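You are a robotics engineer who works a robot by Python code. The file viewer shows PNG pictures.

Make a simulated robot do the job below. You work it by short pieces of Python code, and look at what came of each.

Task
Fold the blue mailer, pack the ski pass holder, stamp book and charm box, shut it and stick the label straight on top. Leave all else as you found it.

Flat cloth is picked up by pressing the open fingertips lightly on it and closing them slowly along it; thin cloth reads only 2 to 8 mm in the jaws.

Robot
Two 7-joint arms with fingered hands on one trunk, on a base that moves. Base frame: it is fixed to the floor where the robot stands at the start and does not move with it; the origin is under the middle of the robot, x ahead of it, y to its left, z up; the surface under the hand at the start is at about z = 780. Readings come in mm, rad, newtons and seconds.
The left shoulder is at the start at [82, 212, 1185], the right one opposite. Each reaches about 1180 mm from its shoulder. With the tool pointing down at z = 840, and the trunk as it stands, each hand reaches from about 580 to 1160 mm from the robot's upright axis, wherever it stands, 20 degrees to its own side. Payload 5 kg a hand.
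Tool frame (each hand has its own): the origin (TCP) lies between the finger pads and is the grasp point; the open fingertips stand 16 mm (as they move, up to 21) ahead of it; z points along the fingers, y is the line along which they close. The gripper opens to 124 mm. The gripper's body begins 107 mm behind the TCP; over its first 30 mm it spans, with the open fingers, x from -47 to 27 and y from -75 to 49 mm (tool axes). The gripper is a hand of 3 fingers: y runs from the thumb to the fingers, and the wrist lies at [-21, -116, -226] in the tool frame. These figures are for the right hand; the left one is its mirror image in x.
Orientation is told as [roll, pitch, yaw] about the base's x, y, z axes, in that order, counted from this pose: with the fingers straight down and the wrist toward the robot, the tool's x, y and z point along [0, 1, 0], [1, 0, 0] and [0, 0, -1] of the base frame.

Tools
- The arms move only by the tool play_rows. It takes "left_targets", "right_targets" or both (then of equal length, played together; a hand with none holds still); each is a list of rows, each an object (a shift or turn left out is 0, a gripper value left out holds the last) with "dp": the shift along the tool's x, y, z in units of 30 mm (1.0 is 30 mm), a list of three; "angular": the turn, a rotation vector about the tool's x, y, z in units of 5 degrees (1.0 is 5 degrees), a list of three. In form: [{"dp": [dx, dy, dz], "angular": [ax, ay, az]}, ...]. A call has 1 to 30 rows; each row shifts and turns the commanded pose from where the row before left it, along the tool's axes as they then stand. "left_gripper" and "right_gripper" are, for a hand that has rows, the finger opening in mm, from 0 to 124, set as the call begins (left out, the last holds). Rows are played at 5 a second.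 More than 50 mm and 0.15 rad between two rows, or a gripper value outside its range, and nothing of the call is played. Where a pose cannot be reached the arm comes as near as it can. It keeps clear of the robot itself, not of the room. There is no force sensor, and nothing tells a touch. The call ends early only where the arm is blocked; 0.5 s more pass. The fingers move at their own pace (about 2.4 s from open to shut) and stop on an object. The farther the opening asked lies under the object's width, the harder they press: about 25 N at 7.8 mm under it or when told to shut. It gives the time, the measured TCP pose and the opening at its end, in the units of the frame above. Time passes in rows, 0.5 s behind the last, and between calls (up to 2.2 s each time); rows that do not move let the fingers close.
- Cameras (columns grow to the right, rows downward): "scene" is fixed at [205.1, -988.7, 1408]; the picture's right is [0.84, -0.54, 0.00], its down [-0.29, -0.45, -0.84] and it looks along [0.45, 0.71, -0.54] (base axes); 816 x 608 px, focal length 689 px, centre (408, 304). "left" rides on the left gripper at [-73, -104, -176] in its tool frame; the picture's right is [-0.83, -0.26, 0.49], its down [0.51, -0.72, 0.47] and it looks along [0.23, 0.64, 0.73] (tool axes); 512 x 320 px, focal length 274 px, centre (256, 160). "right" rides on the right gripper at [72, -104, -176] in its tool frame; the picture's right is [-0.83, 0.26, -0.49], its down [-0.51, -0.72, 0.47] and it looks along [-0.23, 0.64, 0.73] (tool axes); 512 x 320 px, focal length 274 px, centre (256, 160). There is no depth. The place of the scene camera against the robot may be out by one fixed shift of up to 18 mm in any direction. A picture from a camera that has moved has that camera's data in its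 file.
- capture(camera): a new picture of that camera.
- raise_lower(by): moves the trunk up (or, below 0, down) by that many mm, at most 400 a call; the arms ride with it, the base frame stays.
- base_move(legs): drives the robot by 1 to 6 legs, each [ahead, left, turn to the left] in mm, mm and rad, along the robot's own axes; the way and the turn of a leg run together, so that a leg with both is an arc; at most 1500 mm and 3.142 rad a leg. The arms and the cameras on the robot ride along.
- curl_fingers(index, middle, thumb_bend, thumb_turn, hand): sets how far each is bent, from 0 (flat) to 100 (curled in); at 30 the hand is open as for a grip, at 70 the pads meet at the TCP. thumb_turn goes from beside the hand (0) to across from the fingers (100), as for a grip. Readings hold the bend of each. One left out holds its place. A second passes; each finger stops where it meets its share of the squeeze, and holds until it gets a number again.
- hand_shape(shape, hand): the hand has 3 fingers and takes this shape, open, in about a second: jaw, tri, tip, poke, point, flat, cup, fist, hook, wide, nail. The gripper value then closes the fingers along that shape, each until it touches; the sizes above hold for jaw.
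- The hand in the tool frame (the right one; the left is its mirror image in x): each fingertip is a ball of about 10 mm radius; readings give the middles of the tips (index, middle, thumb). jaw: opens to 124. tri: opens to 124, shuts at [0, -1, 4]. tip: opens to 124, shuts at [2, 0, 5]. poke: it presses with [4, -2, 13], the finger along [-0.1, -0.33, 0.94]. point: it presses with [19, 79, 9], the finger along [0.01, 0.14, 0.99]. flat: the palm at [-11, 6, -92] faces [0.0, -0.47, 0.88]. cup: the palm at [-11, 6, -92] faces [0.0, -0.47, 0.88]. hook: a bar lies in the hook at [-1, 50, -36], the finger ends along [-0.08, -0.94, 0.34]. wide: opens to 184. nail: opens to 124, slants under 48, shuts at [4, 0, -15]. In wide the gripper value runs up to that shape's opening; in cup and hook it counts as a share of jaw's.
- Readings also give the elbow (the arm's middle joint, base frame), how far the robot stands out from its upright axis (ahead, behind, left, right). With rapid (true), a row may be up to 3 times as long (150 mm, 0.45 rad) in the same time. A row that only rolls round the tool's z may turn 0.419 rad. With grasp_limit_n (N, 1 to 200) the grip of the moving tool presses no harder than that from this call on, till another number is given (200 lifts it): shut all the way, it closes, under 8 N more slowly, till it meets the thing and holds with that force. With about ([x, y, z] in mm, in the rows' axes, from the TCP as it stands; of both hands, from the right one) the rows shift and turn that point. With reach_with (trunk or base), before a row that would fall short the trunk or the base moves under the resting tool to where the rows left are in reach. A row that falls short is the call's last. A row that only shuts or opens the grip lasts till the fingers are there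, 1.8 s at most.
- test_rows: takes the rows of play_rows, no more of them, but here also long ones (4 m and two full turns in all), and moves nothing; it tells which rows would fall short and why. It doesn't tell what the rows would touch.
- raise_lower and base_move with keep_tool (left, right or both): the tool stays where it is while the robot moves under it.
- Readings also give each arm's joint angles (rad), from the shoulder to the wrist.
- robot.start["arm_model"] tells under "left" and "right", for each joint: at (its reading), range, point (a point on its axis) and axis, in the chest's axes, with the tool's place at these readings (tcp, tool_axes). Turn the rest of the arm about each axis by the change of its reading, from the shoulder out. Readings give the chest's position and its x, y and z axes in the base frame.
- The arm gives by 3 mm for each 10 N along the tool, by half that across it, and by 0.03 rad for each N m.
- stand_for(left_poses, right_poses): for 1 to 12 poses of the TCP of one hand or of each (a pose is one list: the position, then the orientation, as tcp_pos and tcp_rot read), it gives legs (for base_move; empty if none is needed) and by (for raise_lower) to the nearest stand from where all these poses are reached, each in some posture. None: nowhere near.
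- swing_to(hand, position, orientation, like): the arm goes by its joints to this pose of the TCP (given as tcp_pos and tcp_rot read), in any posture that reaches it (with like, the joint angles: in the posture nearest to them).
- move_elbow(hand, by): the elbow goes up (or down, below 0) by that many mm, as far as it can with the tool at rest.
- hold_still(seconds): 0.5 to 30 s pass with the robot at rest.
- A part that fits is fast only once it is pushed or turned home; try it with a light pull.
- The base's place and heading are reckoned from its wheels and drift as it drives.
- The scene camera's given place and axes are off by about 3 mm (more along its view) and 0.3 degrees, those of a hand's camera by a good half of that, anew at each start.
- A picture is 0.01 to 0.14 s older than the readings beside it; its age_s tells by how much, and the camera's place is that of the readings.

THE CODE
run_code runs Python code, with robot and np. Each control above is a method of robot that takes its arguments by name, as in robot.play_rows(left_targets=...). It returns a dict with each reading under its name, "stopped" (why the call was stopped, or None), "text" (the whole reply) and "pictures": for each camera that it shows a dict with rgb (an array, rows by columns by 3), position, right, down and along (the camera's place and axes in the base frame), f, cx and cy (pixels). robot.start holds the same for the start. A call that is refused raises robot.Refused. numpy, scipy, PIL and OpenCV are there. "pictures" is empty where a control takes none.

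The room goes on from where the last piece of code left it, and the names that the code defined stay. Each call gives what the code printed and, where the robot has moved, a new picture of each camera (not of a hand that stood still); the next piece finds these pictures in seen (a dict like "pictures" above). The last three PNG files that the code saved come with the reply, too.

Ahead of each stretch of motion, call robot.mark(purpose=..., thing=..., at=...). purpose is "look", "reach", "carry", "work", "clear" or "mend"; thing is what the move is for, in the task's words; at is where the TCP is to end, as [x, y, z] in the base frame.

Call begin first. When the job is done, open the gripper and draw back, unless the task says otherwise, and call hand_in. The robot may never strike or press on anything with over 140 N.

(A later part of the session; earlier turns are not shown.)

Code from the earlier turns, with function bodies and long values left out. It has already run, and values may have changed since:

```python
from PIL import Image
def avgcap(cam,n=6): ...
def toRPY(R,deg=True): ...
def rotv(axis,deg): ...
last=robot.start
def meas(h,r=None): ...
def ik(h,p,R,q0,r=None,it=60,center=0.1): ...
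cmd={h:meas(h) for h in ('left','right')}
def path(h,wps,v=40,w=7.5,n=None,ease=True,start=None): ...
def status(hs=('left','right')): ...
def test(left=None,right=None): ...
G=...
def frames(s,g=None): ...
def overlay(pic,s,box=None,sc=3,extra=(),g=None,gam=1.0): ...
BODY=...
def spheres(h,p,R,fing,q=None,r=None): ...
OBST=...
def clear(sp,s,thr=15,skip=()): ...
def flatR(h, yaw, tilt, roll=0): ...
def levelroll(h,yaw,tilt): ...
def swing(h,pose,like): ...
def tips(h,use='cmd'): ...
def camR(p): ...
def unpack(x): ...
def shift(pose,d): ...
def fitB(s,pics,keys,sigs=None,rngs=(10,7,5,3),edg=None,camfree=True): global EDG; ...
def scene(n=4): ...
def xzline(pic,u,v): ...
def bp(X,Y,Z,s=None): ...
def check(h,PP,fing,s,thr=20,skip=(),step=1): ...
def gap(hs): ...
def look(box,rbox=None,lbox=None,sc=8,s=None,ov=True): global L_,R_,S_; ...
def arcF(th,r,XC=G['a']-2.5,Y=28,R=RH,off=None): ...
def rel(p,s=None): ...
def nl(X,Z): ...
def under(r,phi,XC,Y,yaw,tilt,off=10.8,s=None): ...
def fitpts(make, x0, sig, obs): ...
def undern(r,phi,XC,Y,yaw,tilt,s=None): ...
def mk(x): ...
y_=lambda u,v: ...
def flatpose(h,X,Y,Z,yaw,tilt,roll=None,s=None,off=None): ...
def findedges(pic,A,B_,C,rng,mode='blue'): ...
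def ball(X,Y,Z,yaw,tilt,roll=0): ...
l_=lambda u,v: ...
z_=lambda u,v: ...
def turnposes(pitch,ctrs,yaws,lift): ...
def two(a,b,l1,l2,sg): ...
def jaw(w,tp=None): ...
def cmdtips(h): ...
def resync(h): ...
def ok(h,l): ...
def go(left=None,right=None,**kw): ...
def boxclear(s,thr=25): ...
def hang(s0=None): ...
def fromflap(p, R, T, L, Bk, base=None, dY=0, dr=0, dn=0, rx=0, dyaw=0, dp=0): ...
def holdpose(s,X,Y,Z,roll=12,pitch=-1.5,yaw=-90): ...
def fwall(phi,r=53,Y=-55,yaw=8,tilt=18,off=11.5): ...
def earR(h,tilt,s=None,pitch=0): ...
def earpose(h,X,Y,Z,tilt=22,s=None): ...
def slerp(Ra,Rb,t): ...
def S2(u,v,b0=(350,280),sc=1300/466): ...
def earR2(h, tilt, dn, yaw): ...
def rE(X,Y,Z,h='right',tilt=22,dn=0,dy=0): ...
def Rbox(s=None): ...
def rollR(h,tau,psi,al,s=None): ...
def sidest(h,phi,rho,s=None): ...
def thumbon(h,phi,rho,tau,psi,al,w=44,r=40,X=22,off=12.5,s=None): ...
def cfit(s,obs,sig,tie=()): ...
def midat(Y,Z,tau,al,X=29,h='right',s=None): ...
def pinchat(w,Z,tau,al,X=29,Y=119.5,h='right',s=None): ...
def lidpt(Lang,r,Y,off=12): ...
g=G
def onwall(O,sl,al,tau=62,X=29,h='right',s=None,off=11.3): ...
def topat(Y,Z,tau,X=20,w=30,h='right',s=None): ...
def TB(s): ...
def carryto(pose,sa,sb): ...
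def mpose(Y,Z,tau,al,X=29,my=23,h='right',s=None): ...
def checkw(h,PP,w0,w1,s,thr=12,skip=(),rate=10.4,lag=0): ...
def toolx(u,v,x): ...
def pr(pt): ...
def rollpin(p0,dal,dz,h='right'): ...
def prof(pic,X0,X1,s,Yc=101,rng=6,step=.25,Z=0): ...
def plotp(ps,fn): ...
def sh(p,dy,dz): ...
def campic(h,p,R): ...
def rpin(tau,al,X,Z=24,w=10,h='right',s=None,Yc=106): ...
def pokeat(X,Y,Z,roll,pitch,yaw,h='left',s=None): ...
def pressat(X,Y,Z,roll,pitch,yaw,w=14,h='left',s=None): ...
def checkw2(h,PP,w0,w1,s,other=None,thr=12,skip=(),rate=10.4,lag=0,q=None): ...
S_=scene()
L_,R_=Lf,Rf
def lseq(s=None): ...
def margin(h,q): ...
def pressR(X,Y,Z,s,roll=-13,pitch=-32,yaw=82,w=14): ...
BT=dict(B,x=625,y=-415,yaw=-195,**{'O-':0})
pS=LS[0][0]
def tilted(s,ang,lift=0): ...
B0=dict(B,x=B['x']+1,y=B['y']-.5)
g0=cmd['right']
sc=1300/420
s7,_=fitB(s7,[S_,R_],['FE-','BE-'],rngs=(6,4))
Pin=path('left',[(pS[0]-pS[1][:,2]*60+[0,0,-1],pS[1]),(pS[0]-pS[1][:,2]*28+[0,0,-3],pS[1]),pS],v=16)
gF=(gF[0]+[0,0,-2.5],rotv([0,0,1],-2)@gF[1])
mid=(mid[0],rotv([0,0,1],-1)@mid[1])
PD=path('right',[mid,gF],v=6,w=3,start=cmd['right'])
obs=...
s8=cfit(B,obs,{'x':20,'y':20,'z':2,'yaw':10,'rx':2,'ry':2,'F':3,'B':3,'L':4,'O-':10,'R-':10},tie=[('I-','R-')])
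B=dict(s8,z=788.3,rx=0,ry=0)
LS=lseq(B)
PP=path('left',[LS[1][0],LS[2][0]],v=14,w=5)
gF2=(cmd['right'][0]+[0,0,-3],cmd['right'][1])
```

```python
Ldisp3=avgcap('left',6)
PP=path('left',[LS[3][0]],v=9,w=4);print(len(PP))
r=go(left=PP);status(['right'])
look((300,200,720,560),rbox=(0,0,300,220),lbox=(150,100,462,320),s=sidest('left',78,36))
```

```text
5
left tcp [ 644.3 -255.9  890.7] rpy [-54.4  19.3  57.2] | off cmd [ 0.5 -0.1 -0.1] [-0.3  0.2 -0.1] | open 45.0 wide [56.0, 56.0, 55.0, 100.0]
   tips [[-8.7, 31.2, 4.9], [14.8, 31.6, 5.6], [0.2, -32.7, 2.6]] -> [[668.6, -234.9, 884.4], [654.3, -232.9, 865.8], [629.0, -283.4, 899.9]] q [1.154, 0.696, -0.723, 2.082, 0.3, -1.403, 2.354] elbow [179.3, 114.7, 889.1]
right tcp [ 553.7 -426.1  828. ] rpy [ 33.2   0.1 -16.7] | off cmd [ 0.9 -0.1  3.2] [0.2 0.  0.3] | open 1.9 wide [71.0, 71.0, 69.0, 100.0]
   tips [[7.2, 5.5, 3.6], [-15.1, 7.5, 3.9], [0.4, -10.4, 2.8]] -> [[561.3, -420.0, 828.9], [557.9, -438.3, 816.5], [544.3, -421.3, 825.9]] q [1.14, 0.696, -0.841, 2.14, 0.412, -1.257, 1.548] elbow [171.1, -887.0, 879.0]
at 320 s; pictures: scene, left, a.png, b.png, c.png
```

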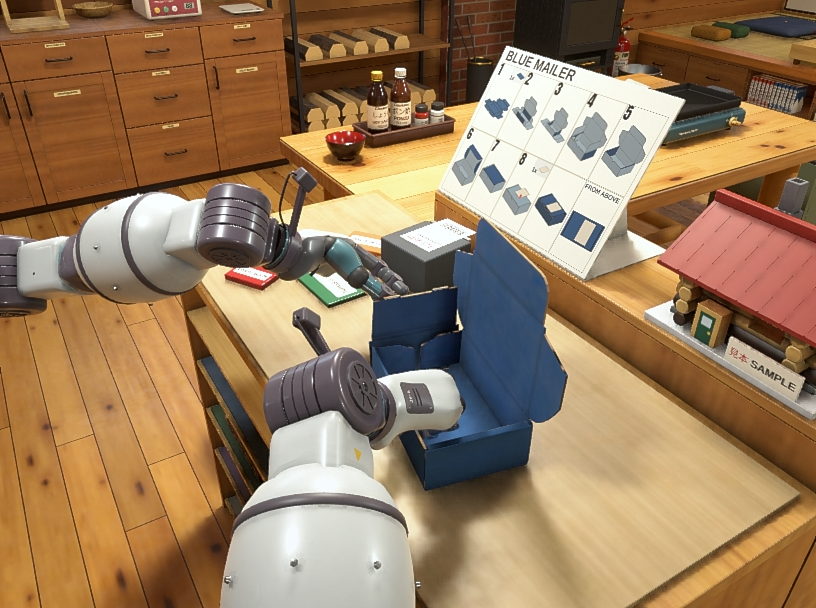

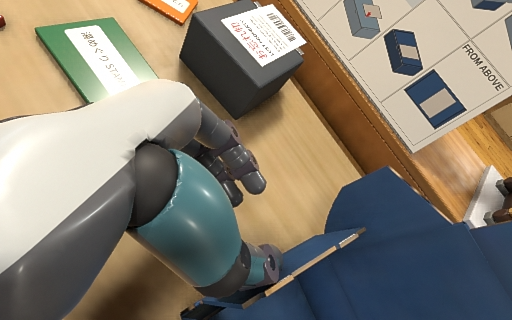

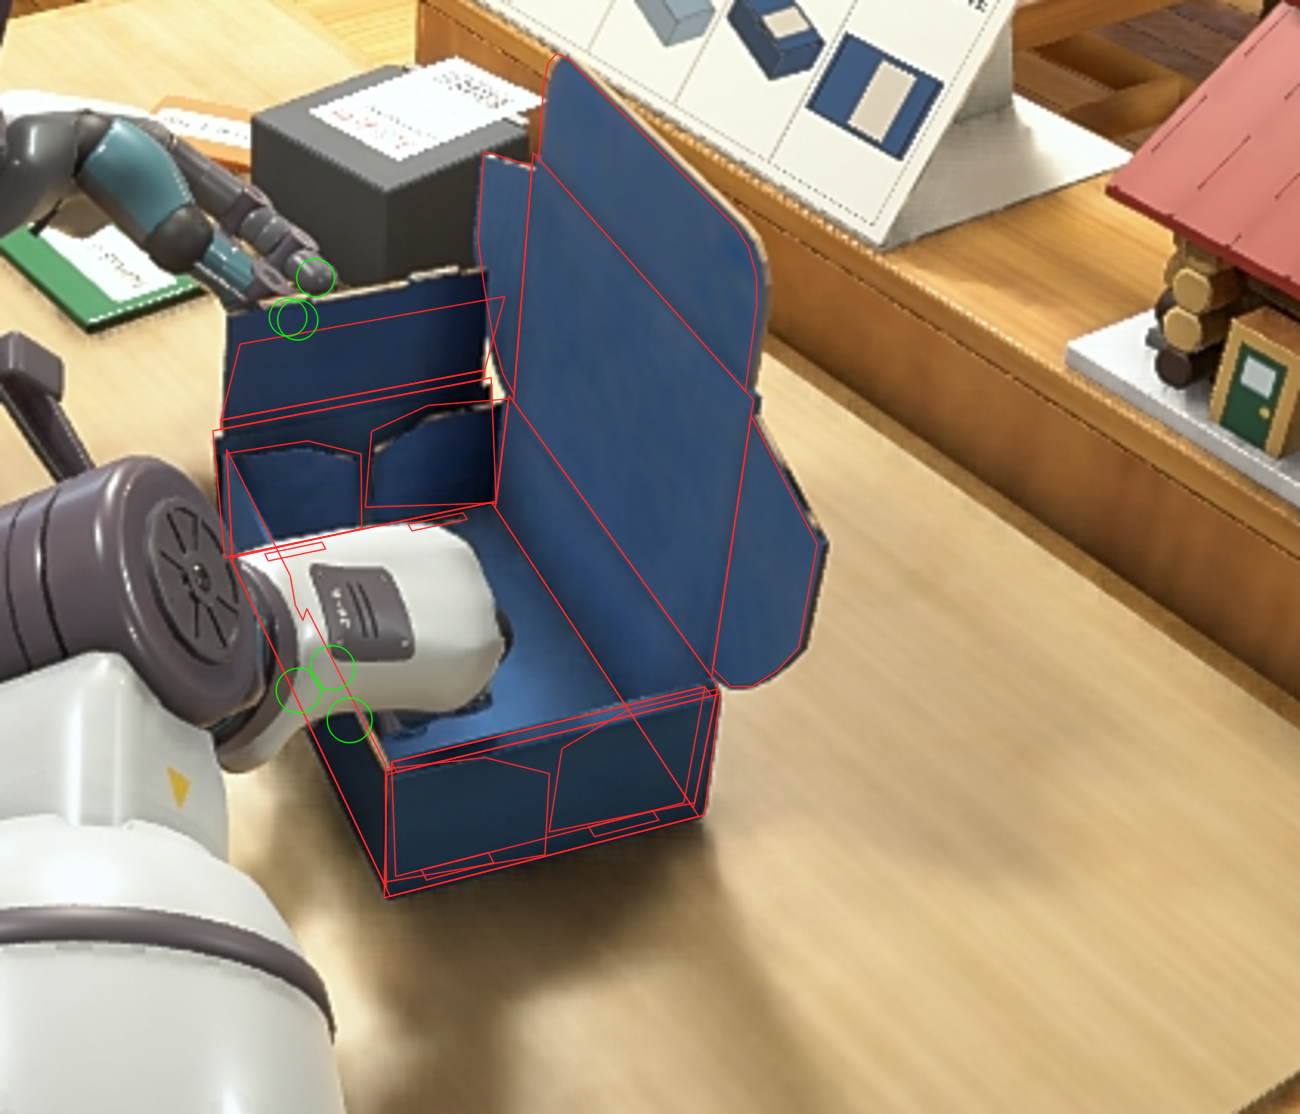

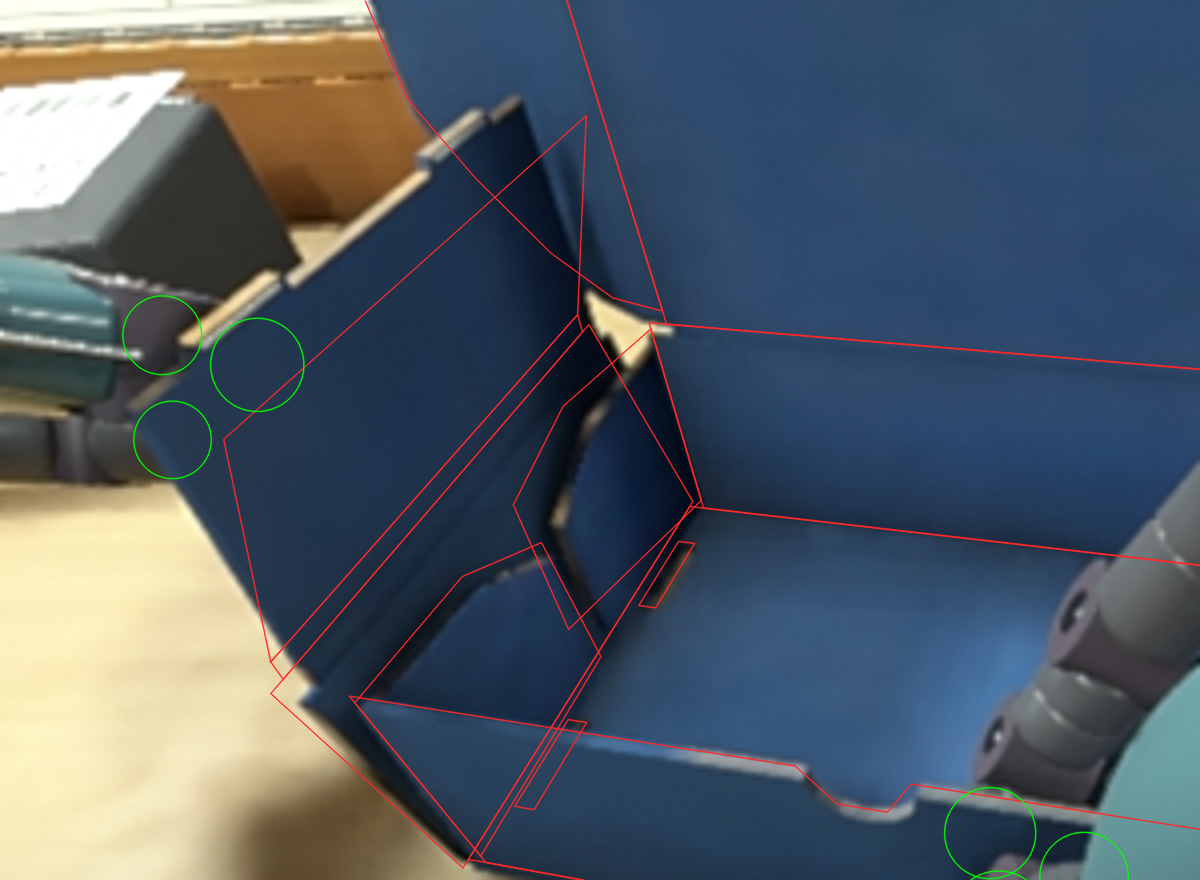

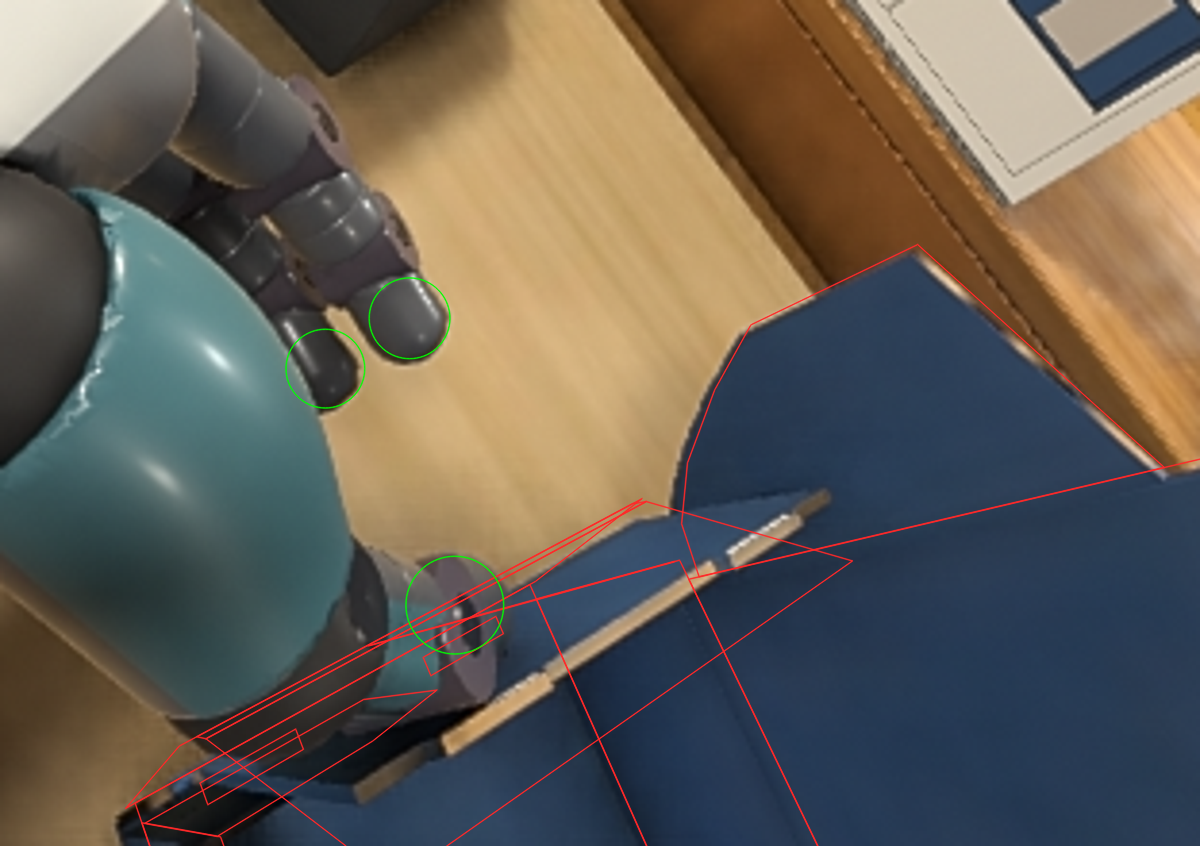

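```python
Ldisp4=avgcap('left',6)
W=[LS[4][0],thumbon('left',91.5,62,55,6,23,r=42,X=26,off=16)[0],LS[5][0],LS[6][0]]
PP=path('left',W,v=11,w=4);print(len(PP))
spF=spheres('right',*meas('right'),jaw(3),np.array(last['right_joint angles']))
checkw2('left',PP,44,44,None,spF)
r=go(left=PP);status(['right'])
B=sidest('left',91,100)
look((300,200,720,560),rbox=(0,0,300,220),lbox=(150,100,462,320))
```

```text
10
8 [ 625.5 -317.4  855.9] 44 7.9 {} 
9 [ 629.3 -317.5  854.1] 44 13.6 {} 
left tcp [ 628.2 -317.   853.1] rpy [-28.   20.2  76.2] | off cmd [-1.1  0.5 -1. ] [-0.2  0.  -0.2] | open 44.7 wide [56.0, 56.0, 55.0, 100.0]
   tips [[-8.2, 30.7, 4.9], [14.8, 30.9, 5.2], [0.1, -33.9, 4.9]] -> [[644.3, -291.5, 842.0], [623.8, -290.2, 831.6], [622.4, -349.9, 860.7]] q [1.332, 0.44, -0.827, 1.904, 0.394, -1.948, 2.379] elbow [270.9, 1.8, 889.2]
right tcp [ 553.7 -426.   828.1] rpy [ 33.2   0.1 -16.7] | off cmd [0.9 0.  3.3] [0.2 0.  0.3] | open 1.8 wide [71.0, 71.0, 69.0, 100.0]
   tips [[8.9, 5.4, 4.4], [-16.1, 8.3, 4.0], [0.4, -10.4, 2.8]] -> [[561.7, -418.1, 829.3], [558.4, -439.2, 815.9], [544.3, -421.2, 826.0]] q [1.138, 0.696, -0.843, 2.14, 0.41, -1.255, 1.548] elbow [171.1, -887.0, 879.0]
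at 323 s; pictures: scene, left, a.png, b.png, c.png
```

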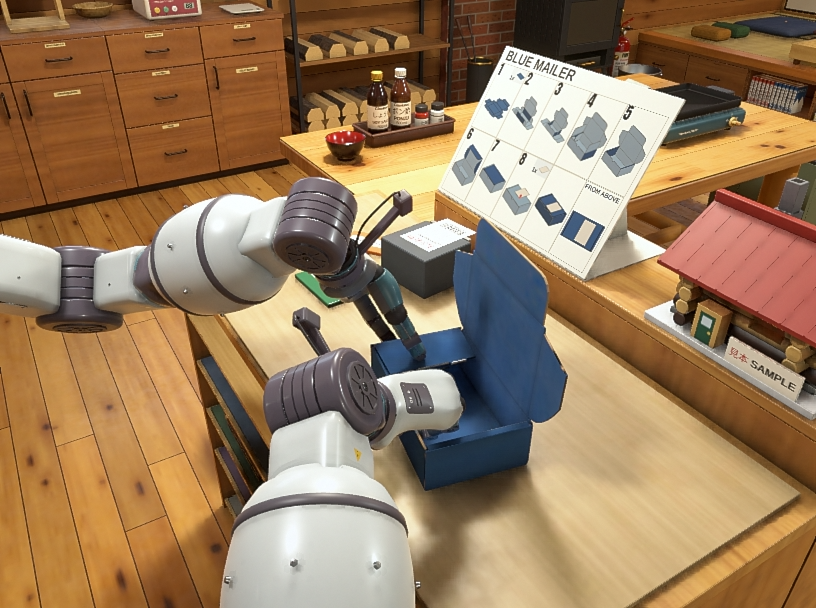

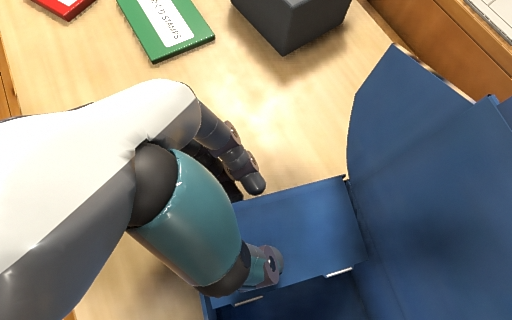

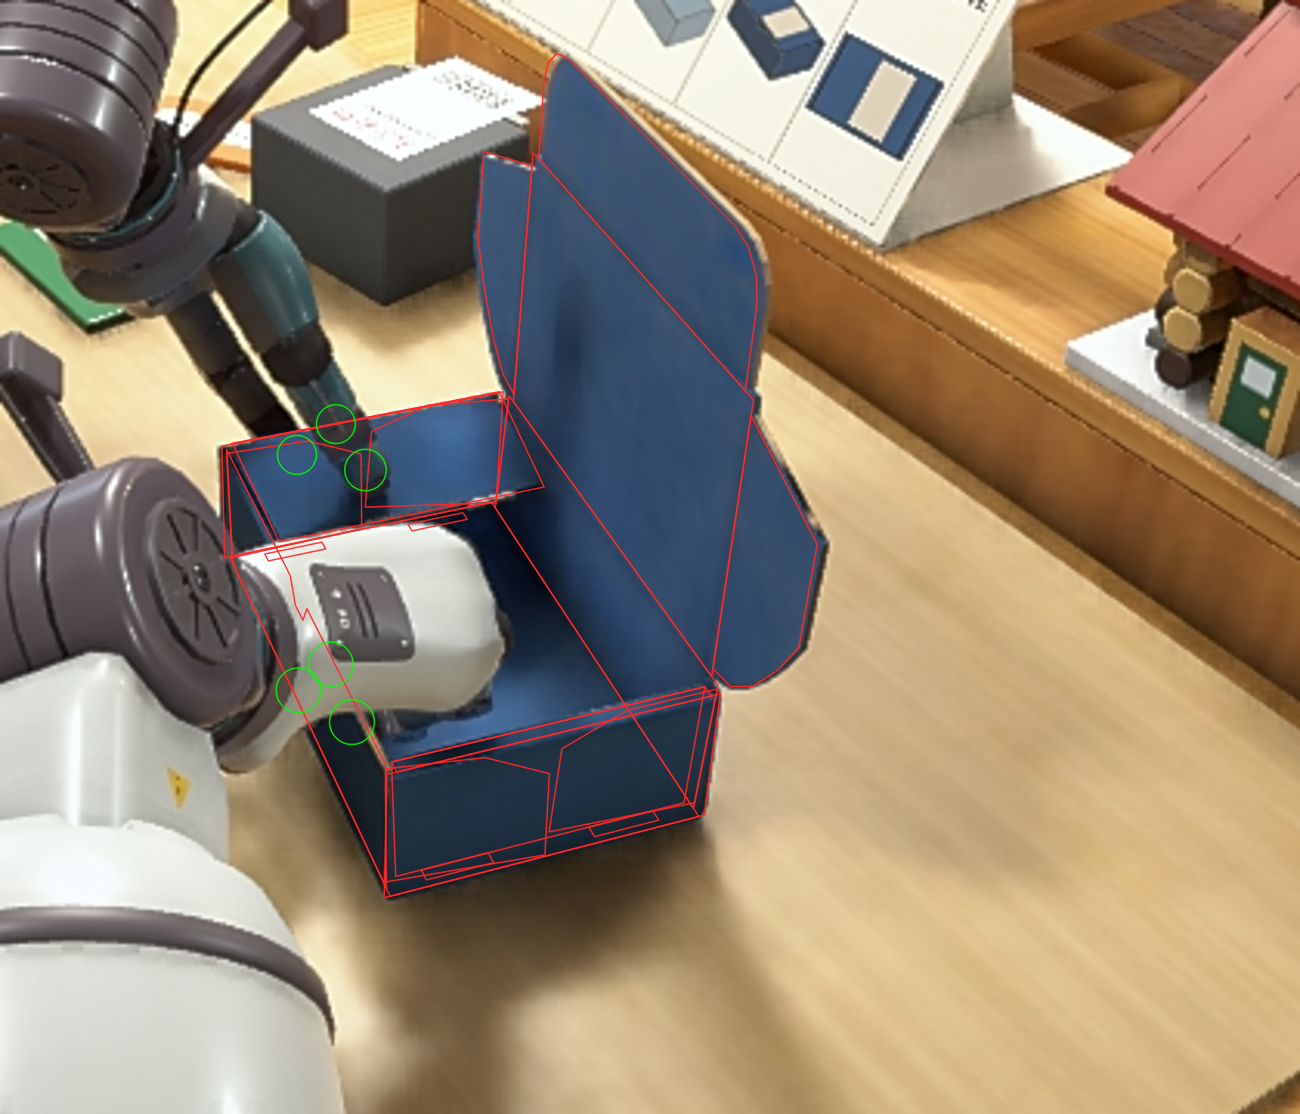

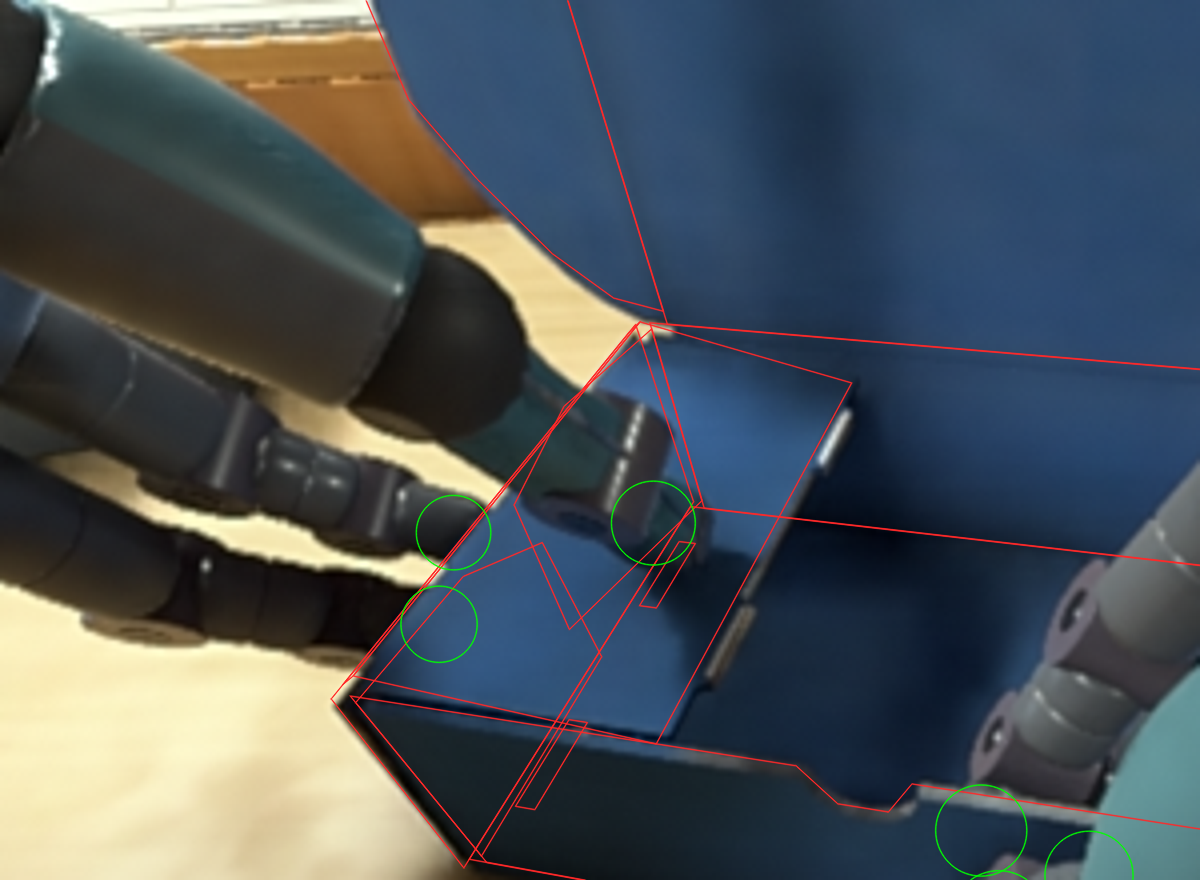

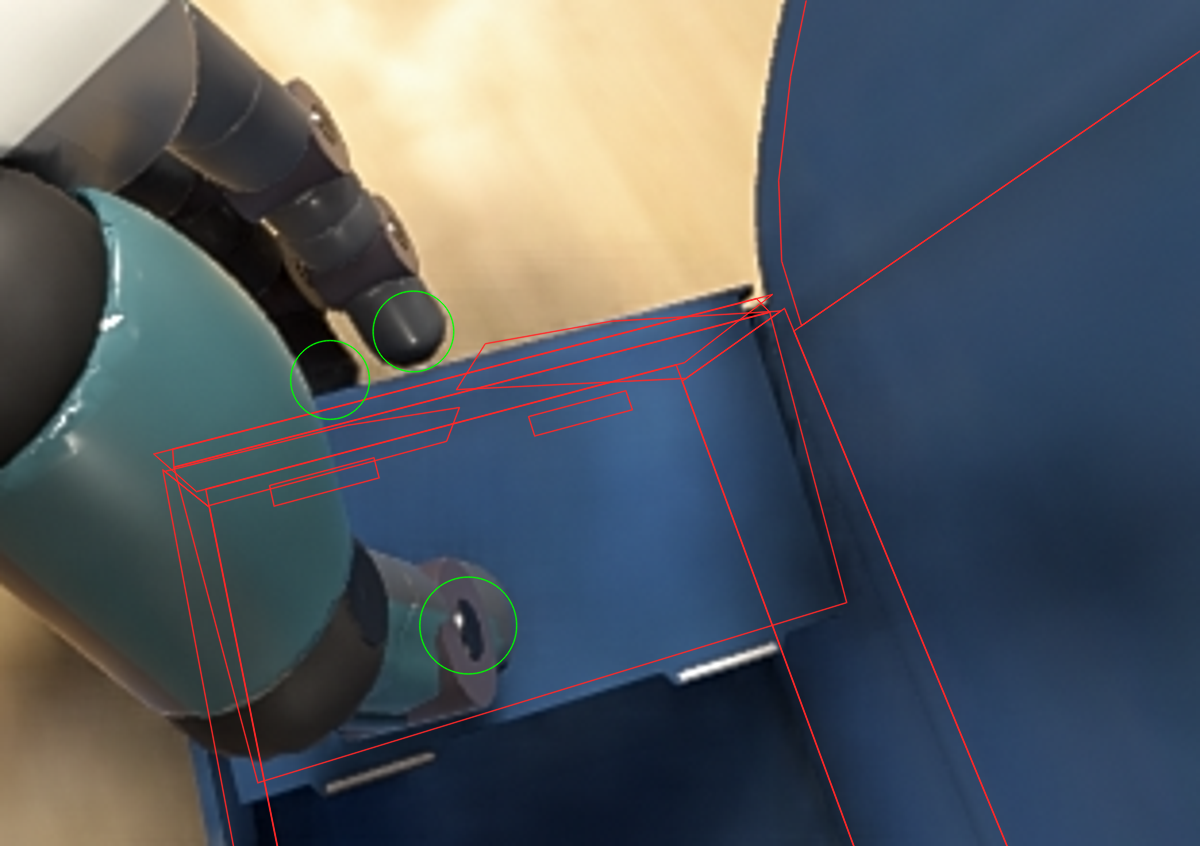

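```python
import inspect
status()
print(B)
print(G)
```

```text
left tcp [ 628.2 -317.   853.1] rpy [-28.   20.2  76.2] | off cmd [-1.1  0.5 -1. ] [-0.2  0.  -0.2] | open 44.7 wide [56.0, 56.0, 55.0, 100.0]
   tips [[-8.2, 30.7, 4.9], [14.8, 30.9, 5.2], [0.1, -33.9, 4.9]] -> [[644.3, -291.5, 842.0], [623.8, -290.2, 831.6], [622.4, -349.9, 860.7]] q [1.332, 0.44, -0.827, 1.904, 0.394, -1.948, 2.379] elbow [270.9, 1.8, 889.2]
right tcp [ 553.7 -426.   828.1] rpy [ 33.2   0.1 -16.7] | off cmd [0.9 0.  3.3] [0.2 0.  0.3] | open 1.8 wide [71.0, 71.0, 69.0, 100.0]
   tips [[8.9, 5.4, 4.4], [-16.1, 8.3, 4.0], [0.4, -10.4, 2.8]] -> [[561.7, -418.1, 829.3], [558.4, -439.2, 815.9], [544.3, -421.2, 826.0]] q [1.138, 0.696, -0.843, 2.14, 0.41, -1.255, 1.548] elbow [171.1, -887.0, 879.0]
{'x': np.float64(624.428680575855), 'y': np.float64(-412.4518317767713), 'z': 788.3, 'yaw': np.float64(-193.62252477948465), 'F': np.float64(88.91546979188855), 'B': np.float64(86.5589433683201), 'L': np.float64(2.360211482543752), 'T': np.float64(0.683572577249176), 'FE+': np.float64(83.05065767961152), 'FE-': np.float64(89.95748478860084), 'BE+': np.float64(90.62153188582342), 'BE-': np.float64(78.99726074502358), 'W+': 0.0, 'W-': 0.0, 'O+': np.float64(90.01947547774424), 'O-': 91, 'R+': 90.0, 'R-': 50.0, 'I+': 90.0, 'I-': 50.0, 'rx': 0, 'ry': 0}
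{'a': np.float64(65.5755749773549), 'b': 109, 'hf': np.float64(64.74303463009623), 'hb': 64.5, 'bw': np.float64(104.27405999762152), 'el': np.float64(63.36116441145294), 'e0': 3, 'e1': np.float64(62.62653901212213), 'e2': np.float64(60.161436708416254), 'e2l': np.float64(37.91160555278949), 'e3': np.float64(46.491731109617426), 'ho': 64.5, 'so': 68, 'br': 5.5, 'hi': np.float64(60.80423401729862), 'si0': np.float64(64.19574543262286), 'si1': np.float64(61.36689401383284), 'ld': np.float64(129.42172043956694), 'lw': 99, 'wl': np.float64(52.29991903539025), 'w0': 4, 'w1': np.float64(57.558584032989216), 'w2': np.float64(103.75335375870499), 'w3': np.float64(122.6980842055372), 'fl': np.float64(56.43305553904097), 'fw': np.float64(92.90719088868416), 'fr': np.float64(20.486206821635758), 'sy': 103, 'sw': 2.7, 's0': 21.5, 's1': 49.5, 'wa': np.float64(2.837147518435671), 'wb': np.float64(14.798326285362561), 'wc': np.float64(34.368150430382485)}
at 323 s; pictures: none, as the robot has not moved
```

```python
S_=scene()
Image.fromarray(S_['rgb'].astype(np.uint8)).resize((1632,1216),Image.LANCZOS).save('a.png')
R_=avgcap('right',3);L_=avgcap('left',3)
overlay(R_,None,(0,0,512,320),2.5,[]).save('b.png')
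overlay(L_,None,(0,0,512,320),2.5,[]).save('c.png')
print(OBST)
print(BODY)
```

```text
{'mat': ((453, -738, 700), (920, 300, 787.8)), 'table': ((446, -765, 0), (945, 320, 780)), 'riser': ((935, -768, 700), (1200, 100, 862)), 'disp': ((770, -145, 700), (900, -15, 857)), 'cabin': ((944, -720, 800), (1200, -420, 1060)), 'board': ((945, -290, 800), (1200, 100, 1100)), 'book': ((612, -80, 700), (708, 58, 799)), 'charm': ((495, 40, 700), (605, 145, 807)), 'pass': ((725, 20, 700), (855, 145, 797))}
[('wrist', (-21, -116, -226), (-21, -116, -226), 65, 65), ('wrist', (-21, -116, -226), (-21, -72, -168), 50, 48), ('wrist', (-18, -60, -150), (-12, -38, -127), 36, 33), ('palm', (12, -35, -122), (16, 42, -78), 18, 15), ('palm', (-18, -35, -122), (-18, 45, -78), 18, 15), ('cam', (76, -112, -185), (40, -110, -185), 26, 20)]
at 323 s; pictures: a.png, b.png, c.png
```

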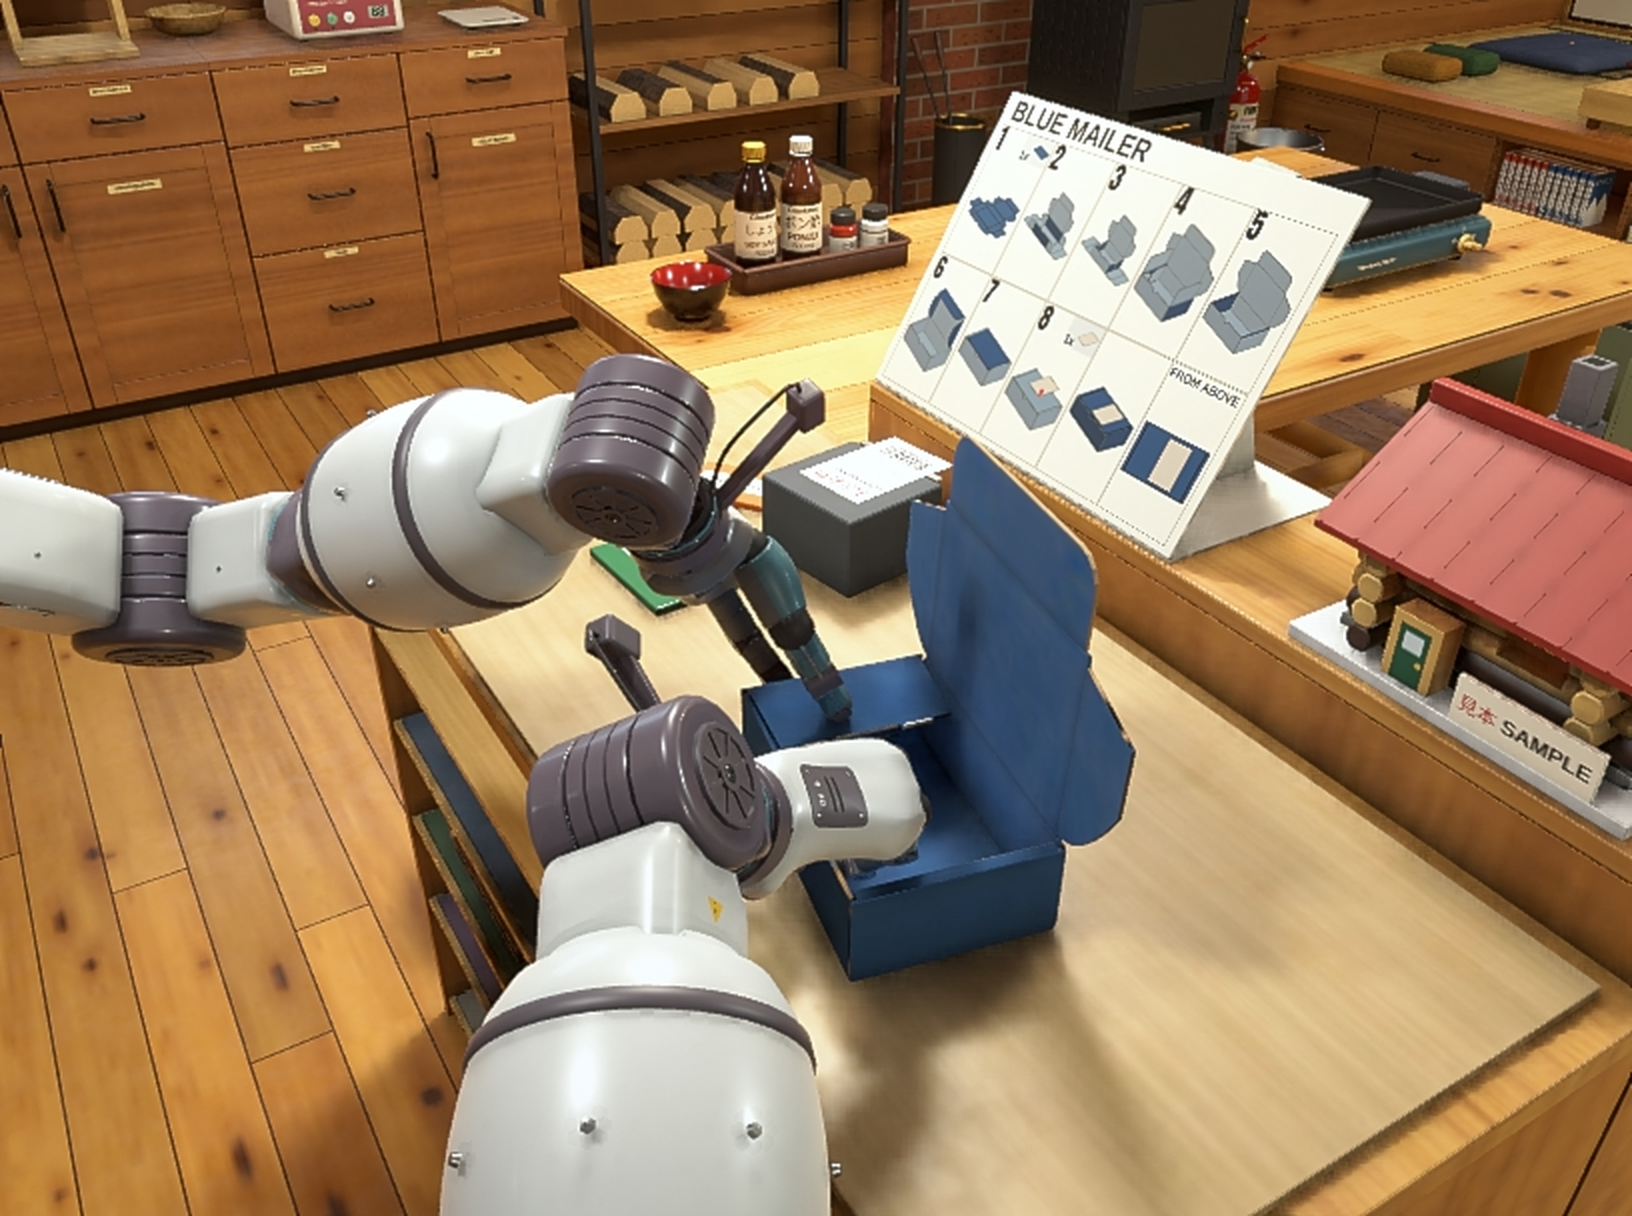

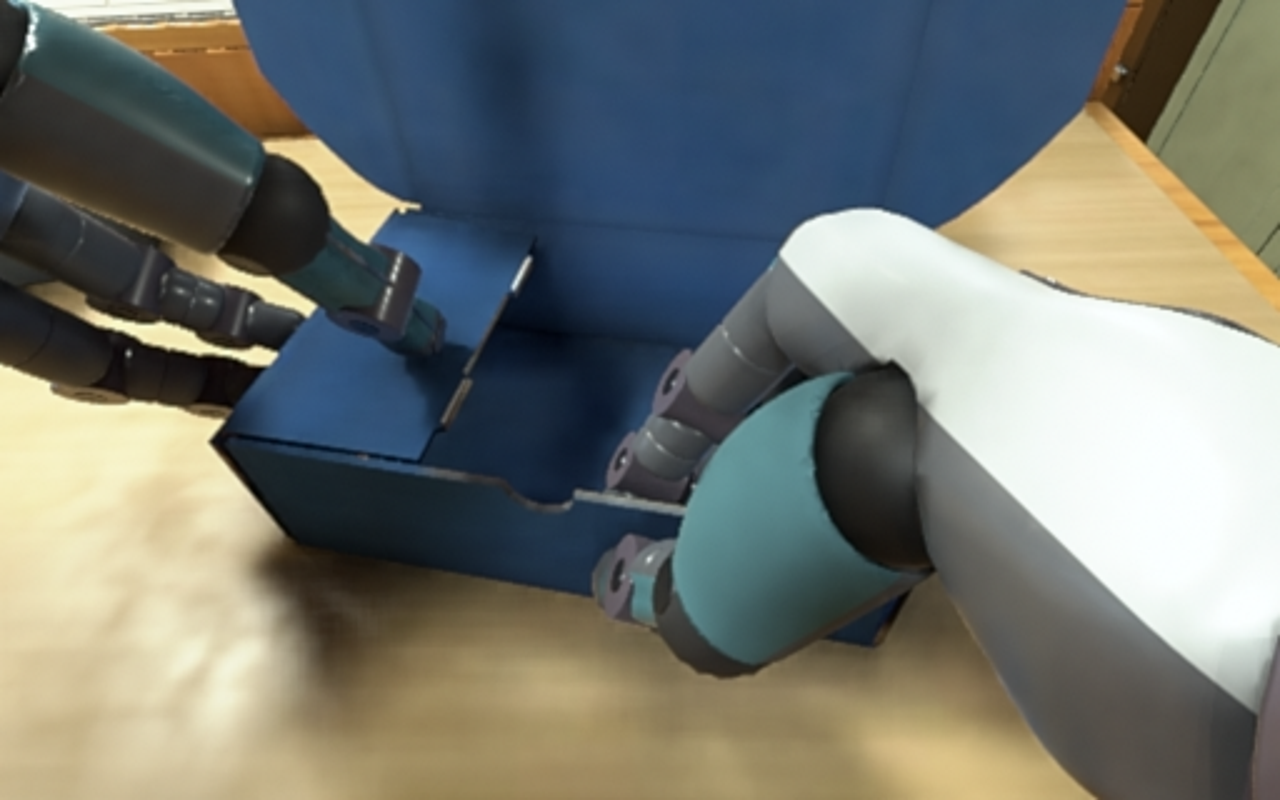

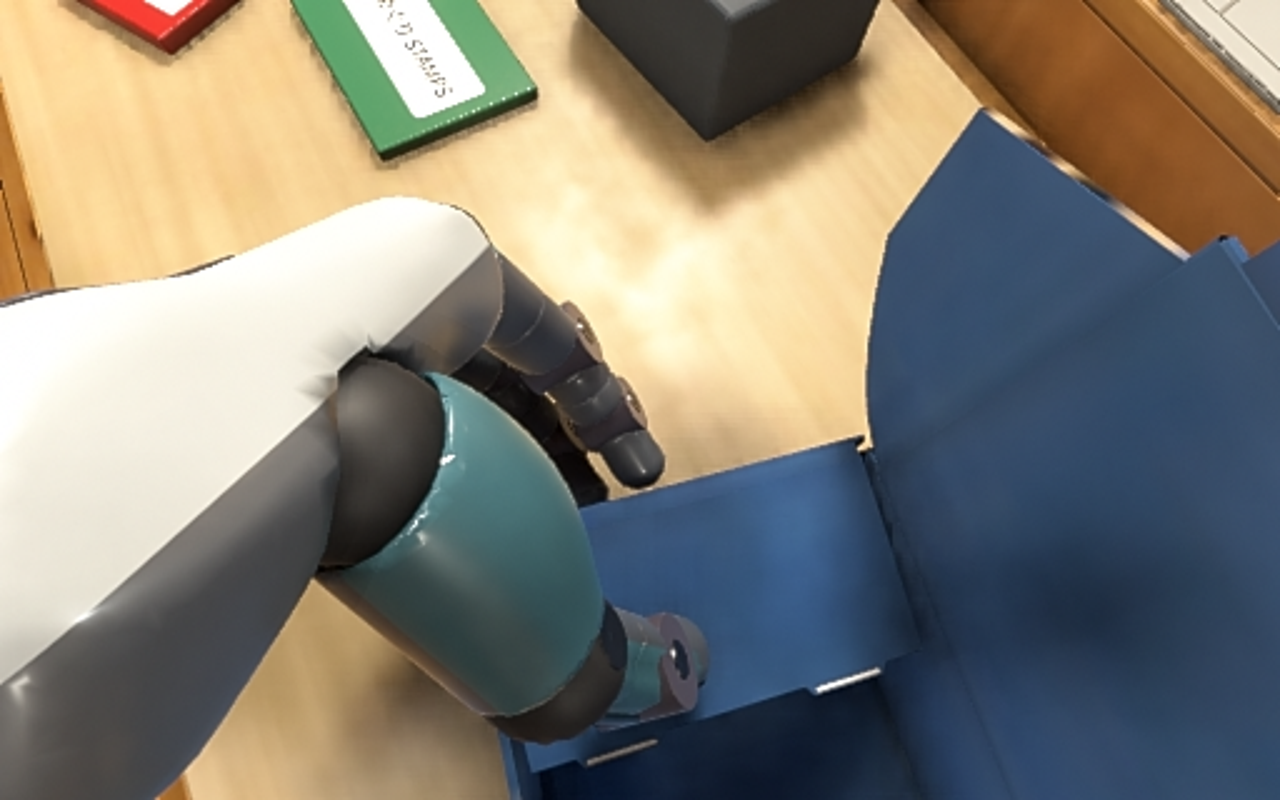

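```python
sB=dict(B);sB['R-']=90;sB['I-']=10
qL=np.array(last['left_joint angles']);qR=np.array(last['right_joint angles'])
LP=[midat(119.5,36,59,15,h='left'),midat(119.5,29,57,10,h='left'),pinchat(31,25,55,7,h='left'),pinchat(18,23,55,5,h='left'),rpin(55,7,9,Z=27,h='left')]
LW=[44,44,31,18,4]
q=qL.copy();LS=[]
for P_,w in zip(LP,LW):
    q,e=ik('left',P_[0],P_[1],q,center=0.02,it=40);sp=spheres('left',P_[0],P_[1],jaw(w),q);LS.append(sp)
    tp=np.array([[-8.5,w/2+10,4.5],[16,w/2+10,5],[0,-w/2-10.5,3]])@P_[1].T+P_[0]
    print(P_[0].round(1),toRPY(P_[1]).round(1),round(e,1),q.round(2),[rel(t).round(1).tolist() for t in tp])
    print('   ',clear(sp,sB,10,('O-','R-','I-','FE-','BE-')))
L0=spheres('left',*cmd['left'],jaw(44),qL)
for X,Y,Z in [(-16,-103.5,88),(-16,-103.5,74),(-16,-90,97),(-16,-60,97),(-10,-20,100),(0,20,105)]:
  for yaw in (82,):
    P_=pressR(X,Y,Z,B,yaw=yaw);q,e=ik('right',P_[0],P_[1],qR,center=0.02,it=80);sp=spheres('right',*P_,jaw(14),q)
    print((X,Y,Z),P_[0].round(1),toRPY(P_[1]).round(1),round(e,1),q.round(2),[gap([sp,s_]) for s_ in [L0,LS[1],LS[3],LS[4]]],clear(sp,B,12,('I-','R-')))
```

```text
[ 628.3 -319.   844.4] [-31.   15.   76.4] 0.0 [ 1.3  0.4 -0.8  1.9  0.2 -2.   2.3] [[8.6, -122.8, 48.3], [29.4, -119.4, 35.7], [16.7, -59.7, 62.0]]
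    {}
[ 627.5 -320.4  835.2] [-33.   10.   76.4] 0.0 [ 1.2  0.3 -0.8  1.9 -0.  -2.   2.2] [[9.1, -121.8, 42.2], [29.4, -119.4, 28.6], [17.0, -57.7, 50.1]]
    {}
[ 628.4 -314.9  829.2] [-35.    7.   76.4] 0.0 [ 1.   0.2 -0.6  1.9 -0.3 -1.9  2. ] [[9.6, -121.2, 39.0], [29.4, -119.5, 24.6], [17.4, -69.7, 41.6]]
    {}
[ 629.8 -309.1  825.8] [-35.    5.   76.4] 0.0 [ 0.9 -0.  -0.4  1.9 -0.5 -1.8  1.8] [[9.6, -120.7, 37.0], [29.4, -119.5, 22.6], [17.4, -82.1, 36.8]]
    {}
[ 639.  -306.6  817.7] [-35.    7.   76.4] 0.0 [ 0.9 -0.1 -0.3  1.9 -0.6 -1.7  1.7] [[1.2, -118.4, 29.2], [21.0, -116.6, 14.8], [9.0, -93.6, 28.5]]
    {('middle', 'base'): 7.1, ('middle', 'mat'): 5.8}
(-16, -103.5, 88) [ 664.6 -334.8  872.6] [-13.  -32.   68.4] 0.0 [ 1.8  0.7 -1.6  1.7  1.1 -0.2 -0. ] [(6.7, 'palm', 'thumb'), (17.6, 'thumb', 'thumb'), (17.6, 'cam', 'wrist'), (20.6, 'cam', 'wrist')] {}
(-16, -103.5, 74) [ 664.6 -334.8  858.6] [-13.  -32.   68.4] 0.0 [ 1.9  0.7 -1.6  1.7  1.1 -0.2  0. ] [(0.9, 'palm', 'thumb'), (14.2, 'palm', 'thumb'), (24.1, 'thumb', 'thumb'), (22.1, 'palm', 'thumb')] {('index', 'BE-'): 10.4, ('middle', 'BE-'): 10.6, ('index', 'O-'): 1.0, ('middle', 'O-'): 7.7}
(-16, -90, 97) [ 661.4 -347.9  881.6] [-13.  -32.   68.4] 0.0 [ 1.8  0.7 -1.6  1.8  1.2 -0.2 -0.1] [(13.9, 'palm', 'thumb'), (26.9, 'thumb', 'thumb'), (23.9, 'cam', 'wrist'), (25.1, 'wrist', 'cam')] {}
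(-16, -60, 97) [ 654.3 -377.1  881.6] [-13.  -32.   68.4] 0.0 [ 1.9  0.8 -1.6  1.8  1.3 -0.2 -0.2] [(18.8, 'index', 'thumb'), (29.5, 'index', 'thumb'), (36.2, 'palm', 'cam'), (29.0, 'palm', 'cam')] {}
(-10, -20, 100) [ 639.1 -414.6  884.6] [-13.  -32.   68.4] 0.0 [ 2.1  0.8 -1.9  1.8  1.2  0.   0.1] [(35.3, 'index', 'thumb'), (39.0, 'index', 'thumb'), (35.0, 'palm', 'cam'), (28.1, 'palm', 'cam')] {}
(0, 20, 105) [ 619.9 -451.1  889.6] [-13.  -32.   68.4] 0.0 [ 2.2  0.9 -2.   1.9  0.9  0.1  0.3] [(66.1, 'index', 'thumb'), (53.5, 'palm', 'cam'), (38.5, 'palm', 'cam'), (39.4, 'palm', 'cam')] {}
at 323 s; pictures: none, as the robot has not moved
```

```python
p0,R0=cmd['right']
up=(p0+[0,0,4],R0)
w1=(p0+Rbox()@np.array([0,14,52]),R0)
stage=pressR(0,20,108,B)
mid=((w1[0]+stage[0])/2+[0,0,8],slerp(R0,stage[1],.4))
PPr=[up,up]+path('right',[w1,mid,stage],v=30,w=8,start=up)
print(len(PPr))
qq=checkw2('right',PPr,0,20,sB,other=L0,thr=8)
print(qq.round(2))
test(right=PPr)
```

```text
16
0 [ 552.8 -426.   828.8] 10 0.0 {('index', 'F'): 4.3, ('middle', 'F'): 2.9, ('thumb', 'F'): 1.5} 
1 [ 552.8 -426.   828.8] 20 0.0 {('middle', 'F'): 7.7, ('thumb', 'F'): 6.3} 
2 [ 551.3 -430.3  844.1] 20 0.0 {('middle', 'F'): 7.5, ('thumb', 'F'): 7.5} 
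[ 1.7  0.9 -1.3  1.9  1.6 -0.3 -0.5]
right 16 every row is in reach
right fingertips at the last pose, as now bent (base frame): [[616.0, -440.0, 890.0], [638.0, -450.0, 895.0], [618.0, -457.0, 884.0]]
at 323 s; pictures: scene
```

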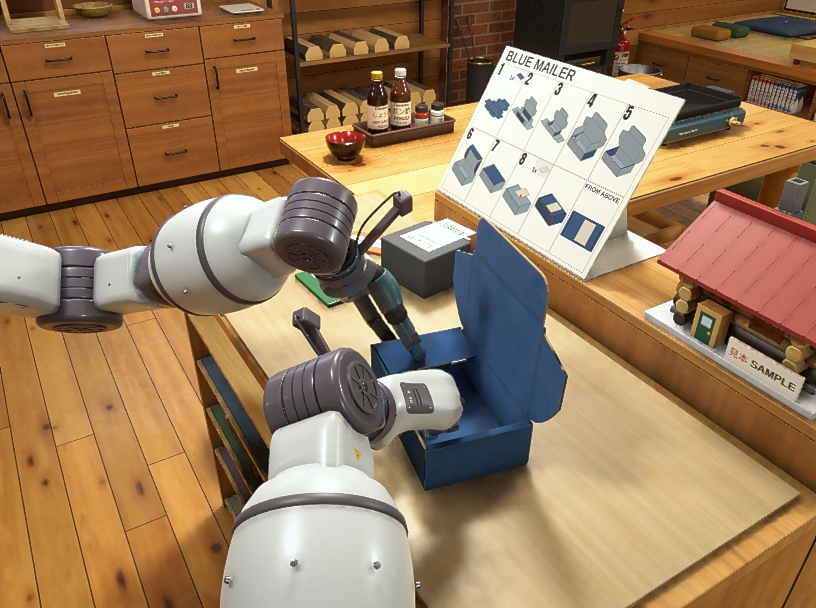

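```python
PPl=[cmd['left']]*9+path('left',LP[:2],n=7)
ql=qL.copy();qr=qR.copy()
for a,b in zip(PPl,PPr):
    ql,_=ik('left',*a,ql,center=.02,it=25);qr,_=ik('right',*b,qr,center=.02,it=25)
    print(gap([spheres('left',*a,jaw(44),ql),spheres('right',*b,jaw(20),qr)]),end=' ')
test(left=PPl)
robot.mark(purpose='work',thing='left side wall of the blue mailer',at=LP[1][0].tolist())
r=go(left=PPl,right=PPr,rg=18)
look((340,270,580,500),(0,0,512,320),(150,80,450,320))
```

```text
(34.2, 'wrist', 'cam') (34.2, 'wrist', 'cam') (33.6, 'wrist', 'cam') (37.2, 'wrist', 'cam') (47.9, 'wrist', 'cam') (57.1, 'wrist', 'cam') (65.5, 'wrist', 'cam') (73.2, 'thumb', 'index') (71.9, 'thumb', 'index') (69.7, 'thumb', 'index') (67.0, 'thumb', 'index') (64.8, 'thumb', 'index') (63.2, 'thumb', 'index') (60.8, 'cam', 'palm') (53.9, 'cam', 'palm') (51.1, 'cam', 'palm') left 16 every row is in reach
left fingertips at the last pose, as now bent (base frame): [[644.0, -293.0, 830.0], [625.0, -291.0, 818.0], [622.0, -354.0, 838.0]]
left tcp [ 626.1 -320.8  837.6] rpy [-33.   10.1  76.3] | off cmd [-1.4 -0.4  2.4] [-0.1  0.  -0.1] | open 44.7 wide [56.0, 56.0, 56.0, 100.0]
   tips [[-9.5, 30.9, 5.1], [16.0, 31.6, 4.7], [0.2, -32.9, 4.3]] -> [[643.8, -293.6, 833.0], [622.4, -290.2, 819.6], [620.4, -353.4, 839.7]] q [1.344, 0.442, -0.974, 1.913, 0.204, -1.951, 2.429] elbow [271.9, 3.4, 892.1]
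right tcp [ 619.3 -451.   890.7] rpy [-12.8 -32.3  68.2] | off cmd [-0.6  0.1 -1.9] [ 0.3  0.1 -0. ] | open 19.0 wide [64.0, 64.0, 64.0, 100.0]
   tips [[8.8, 17.9, 4.4], [-15.9, 18.9, 4.8], [0.9, -20.1, 3.2]] -> [[619.1, -431.0, 895.0], [640.8, -441.7, 899.8], [613.5, -465.1, 877.2]] q [1.763, 0.956, -1.485, 1.874, 1.651, -0.23, -0.55] elbow [221.1, -966.3, 1083.7]
at 327 s; pictures: scene, right, left, a.png, b.png, c.png
```

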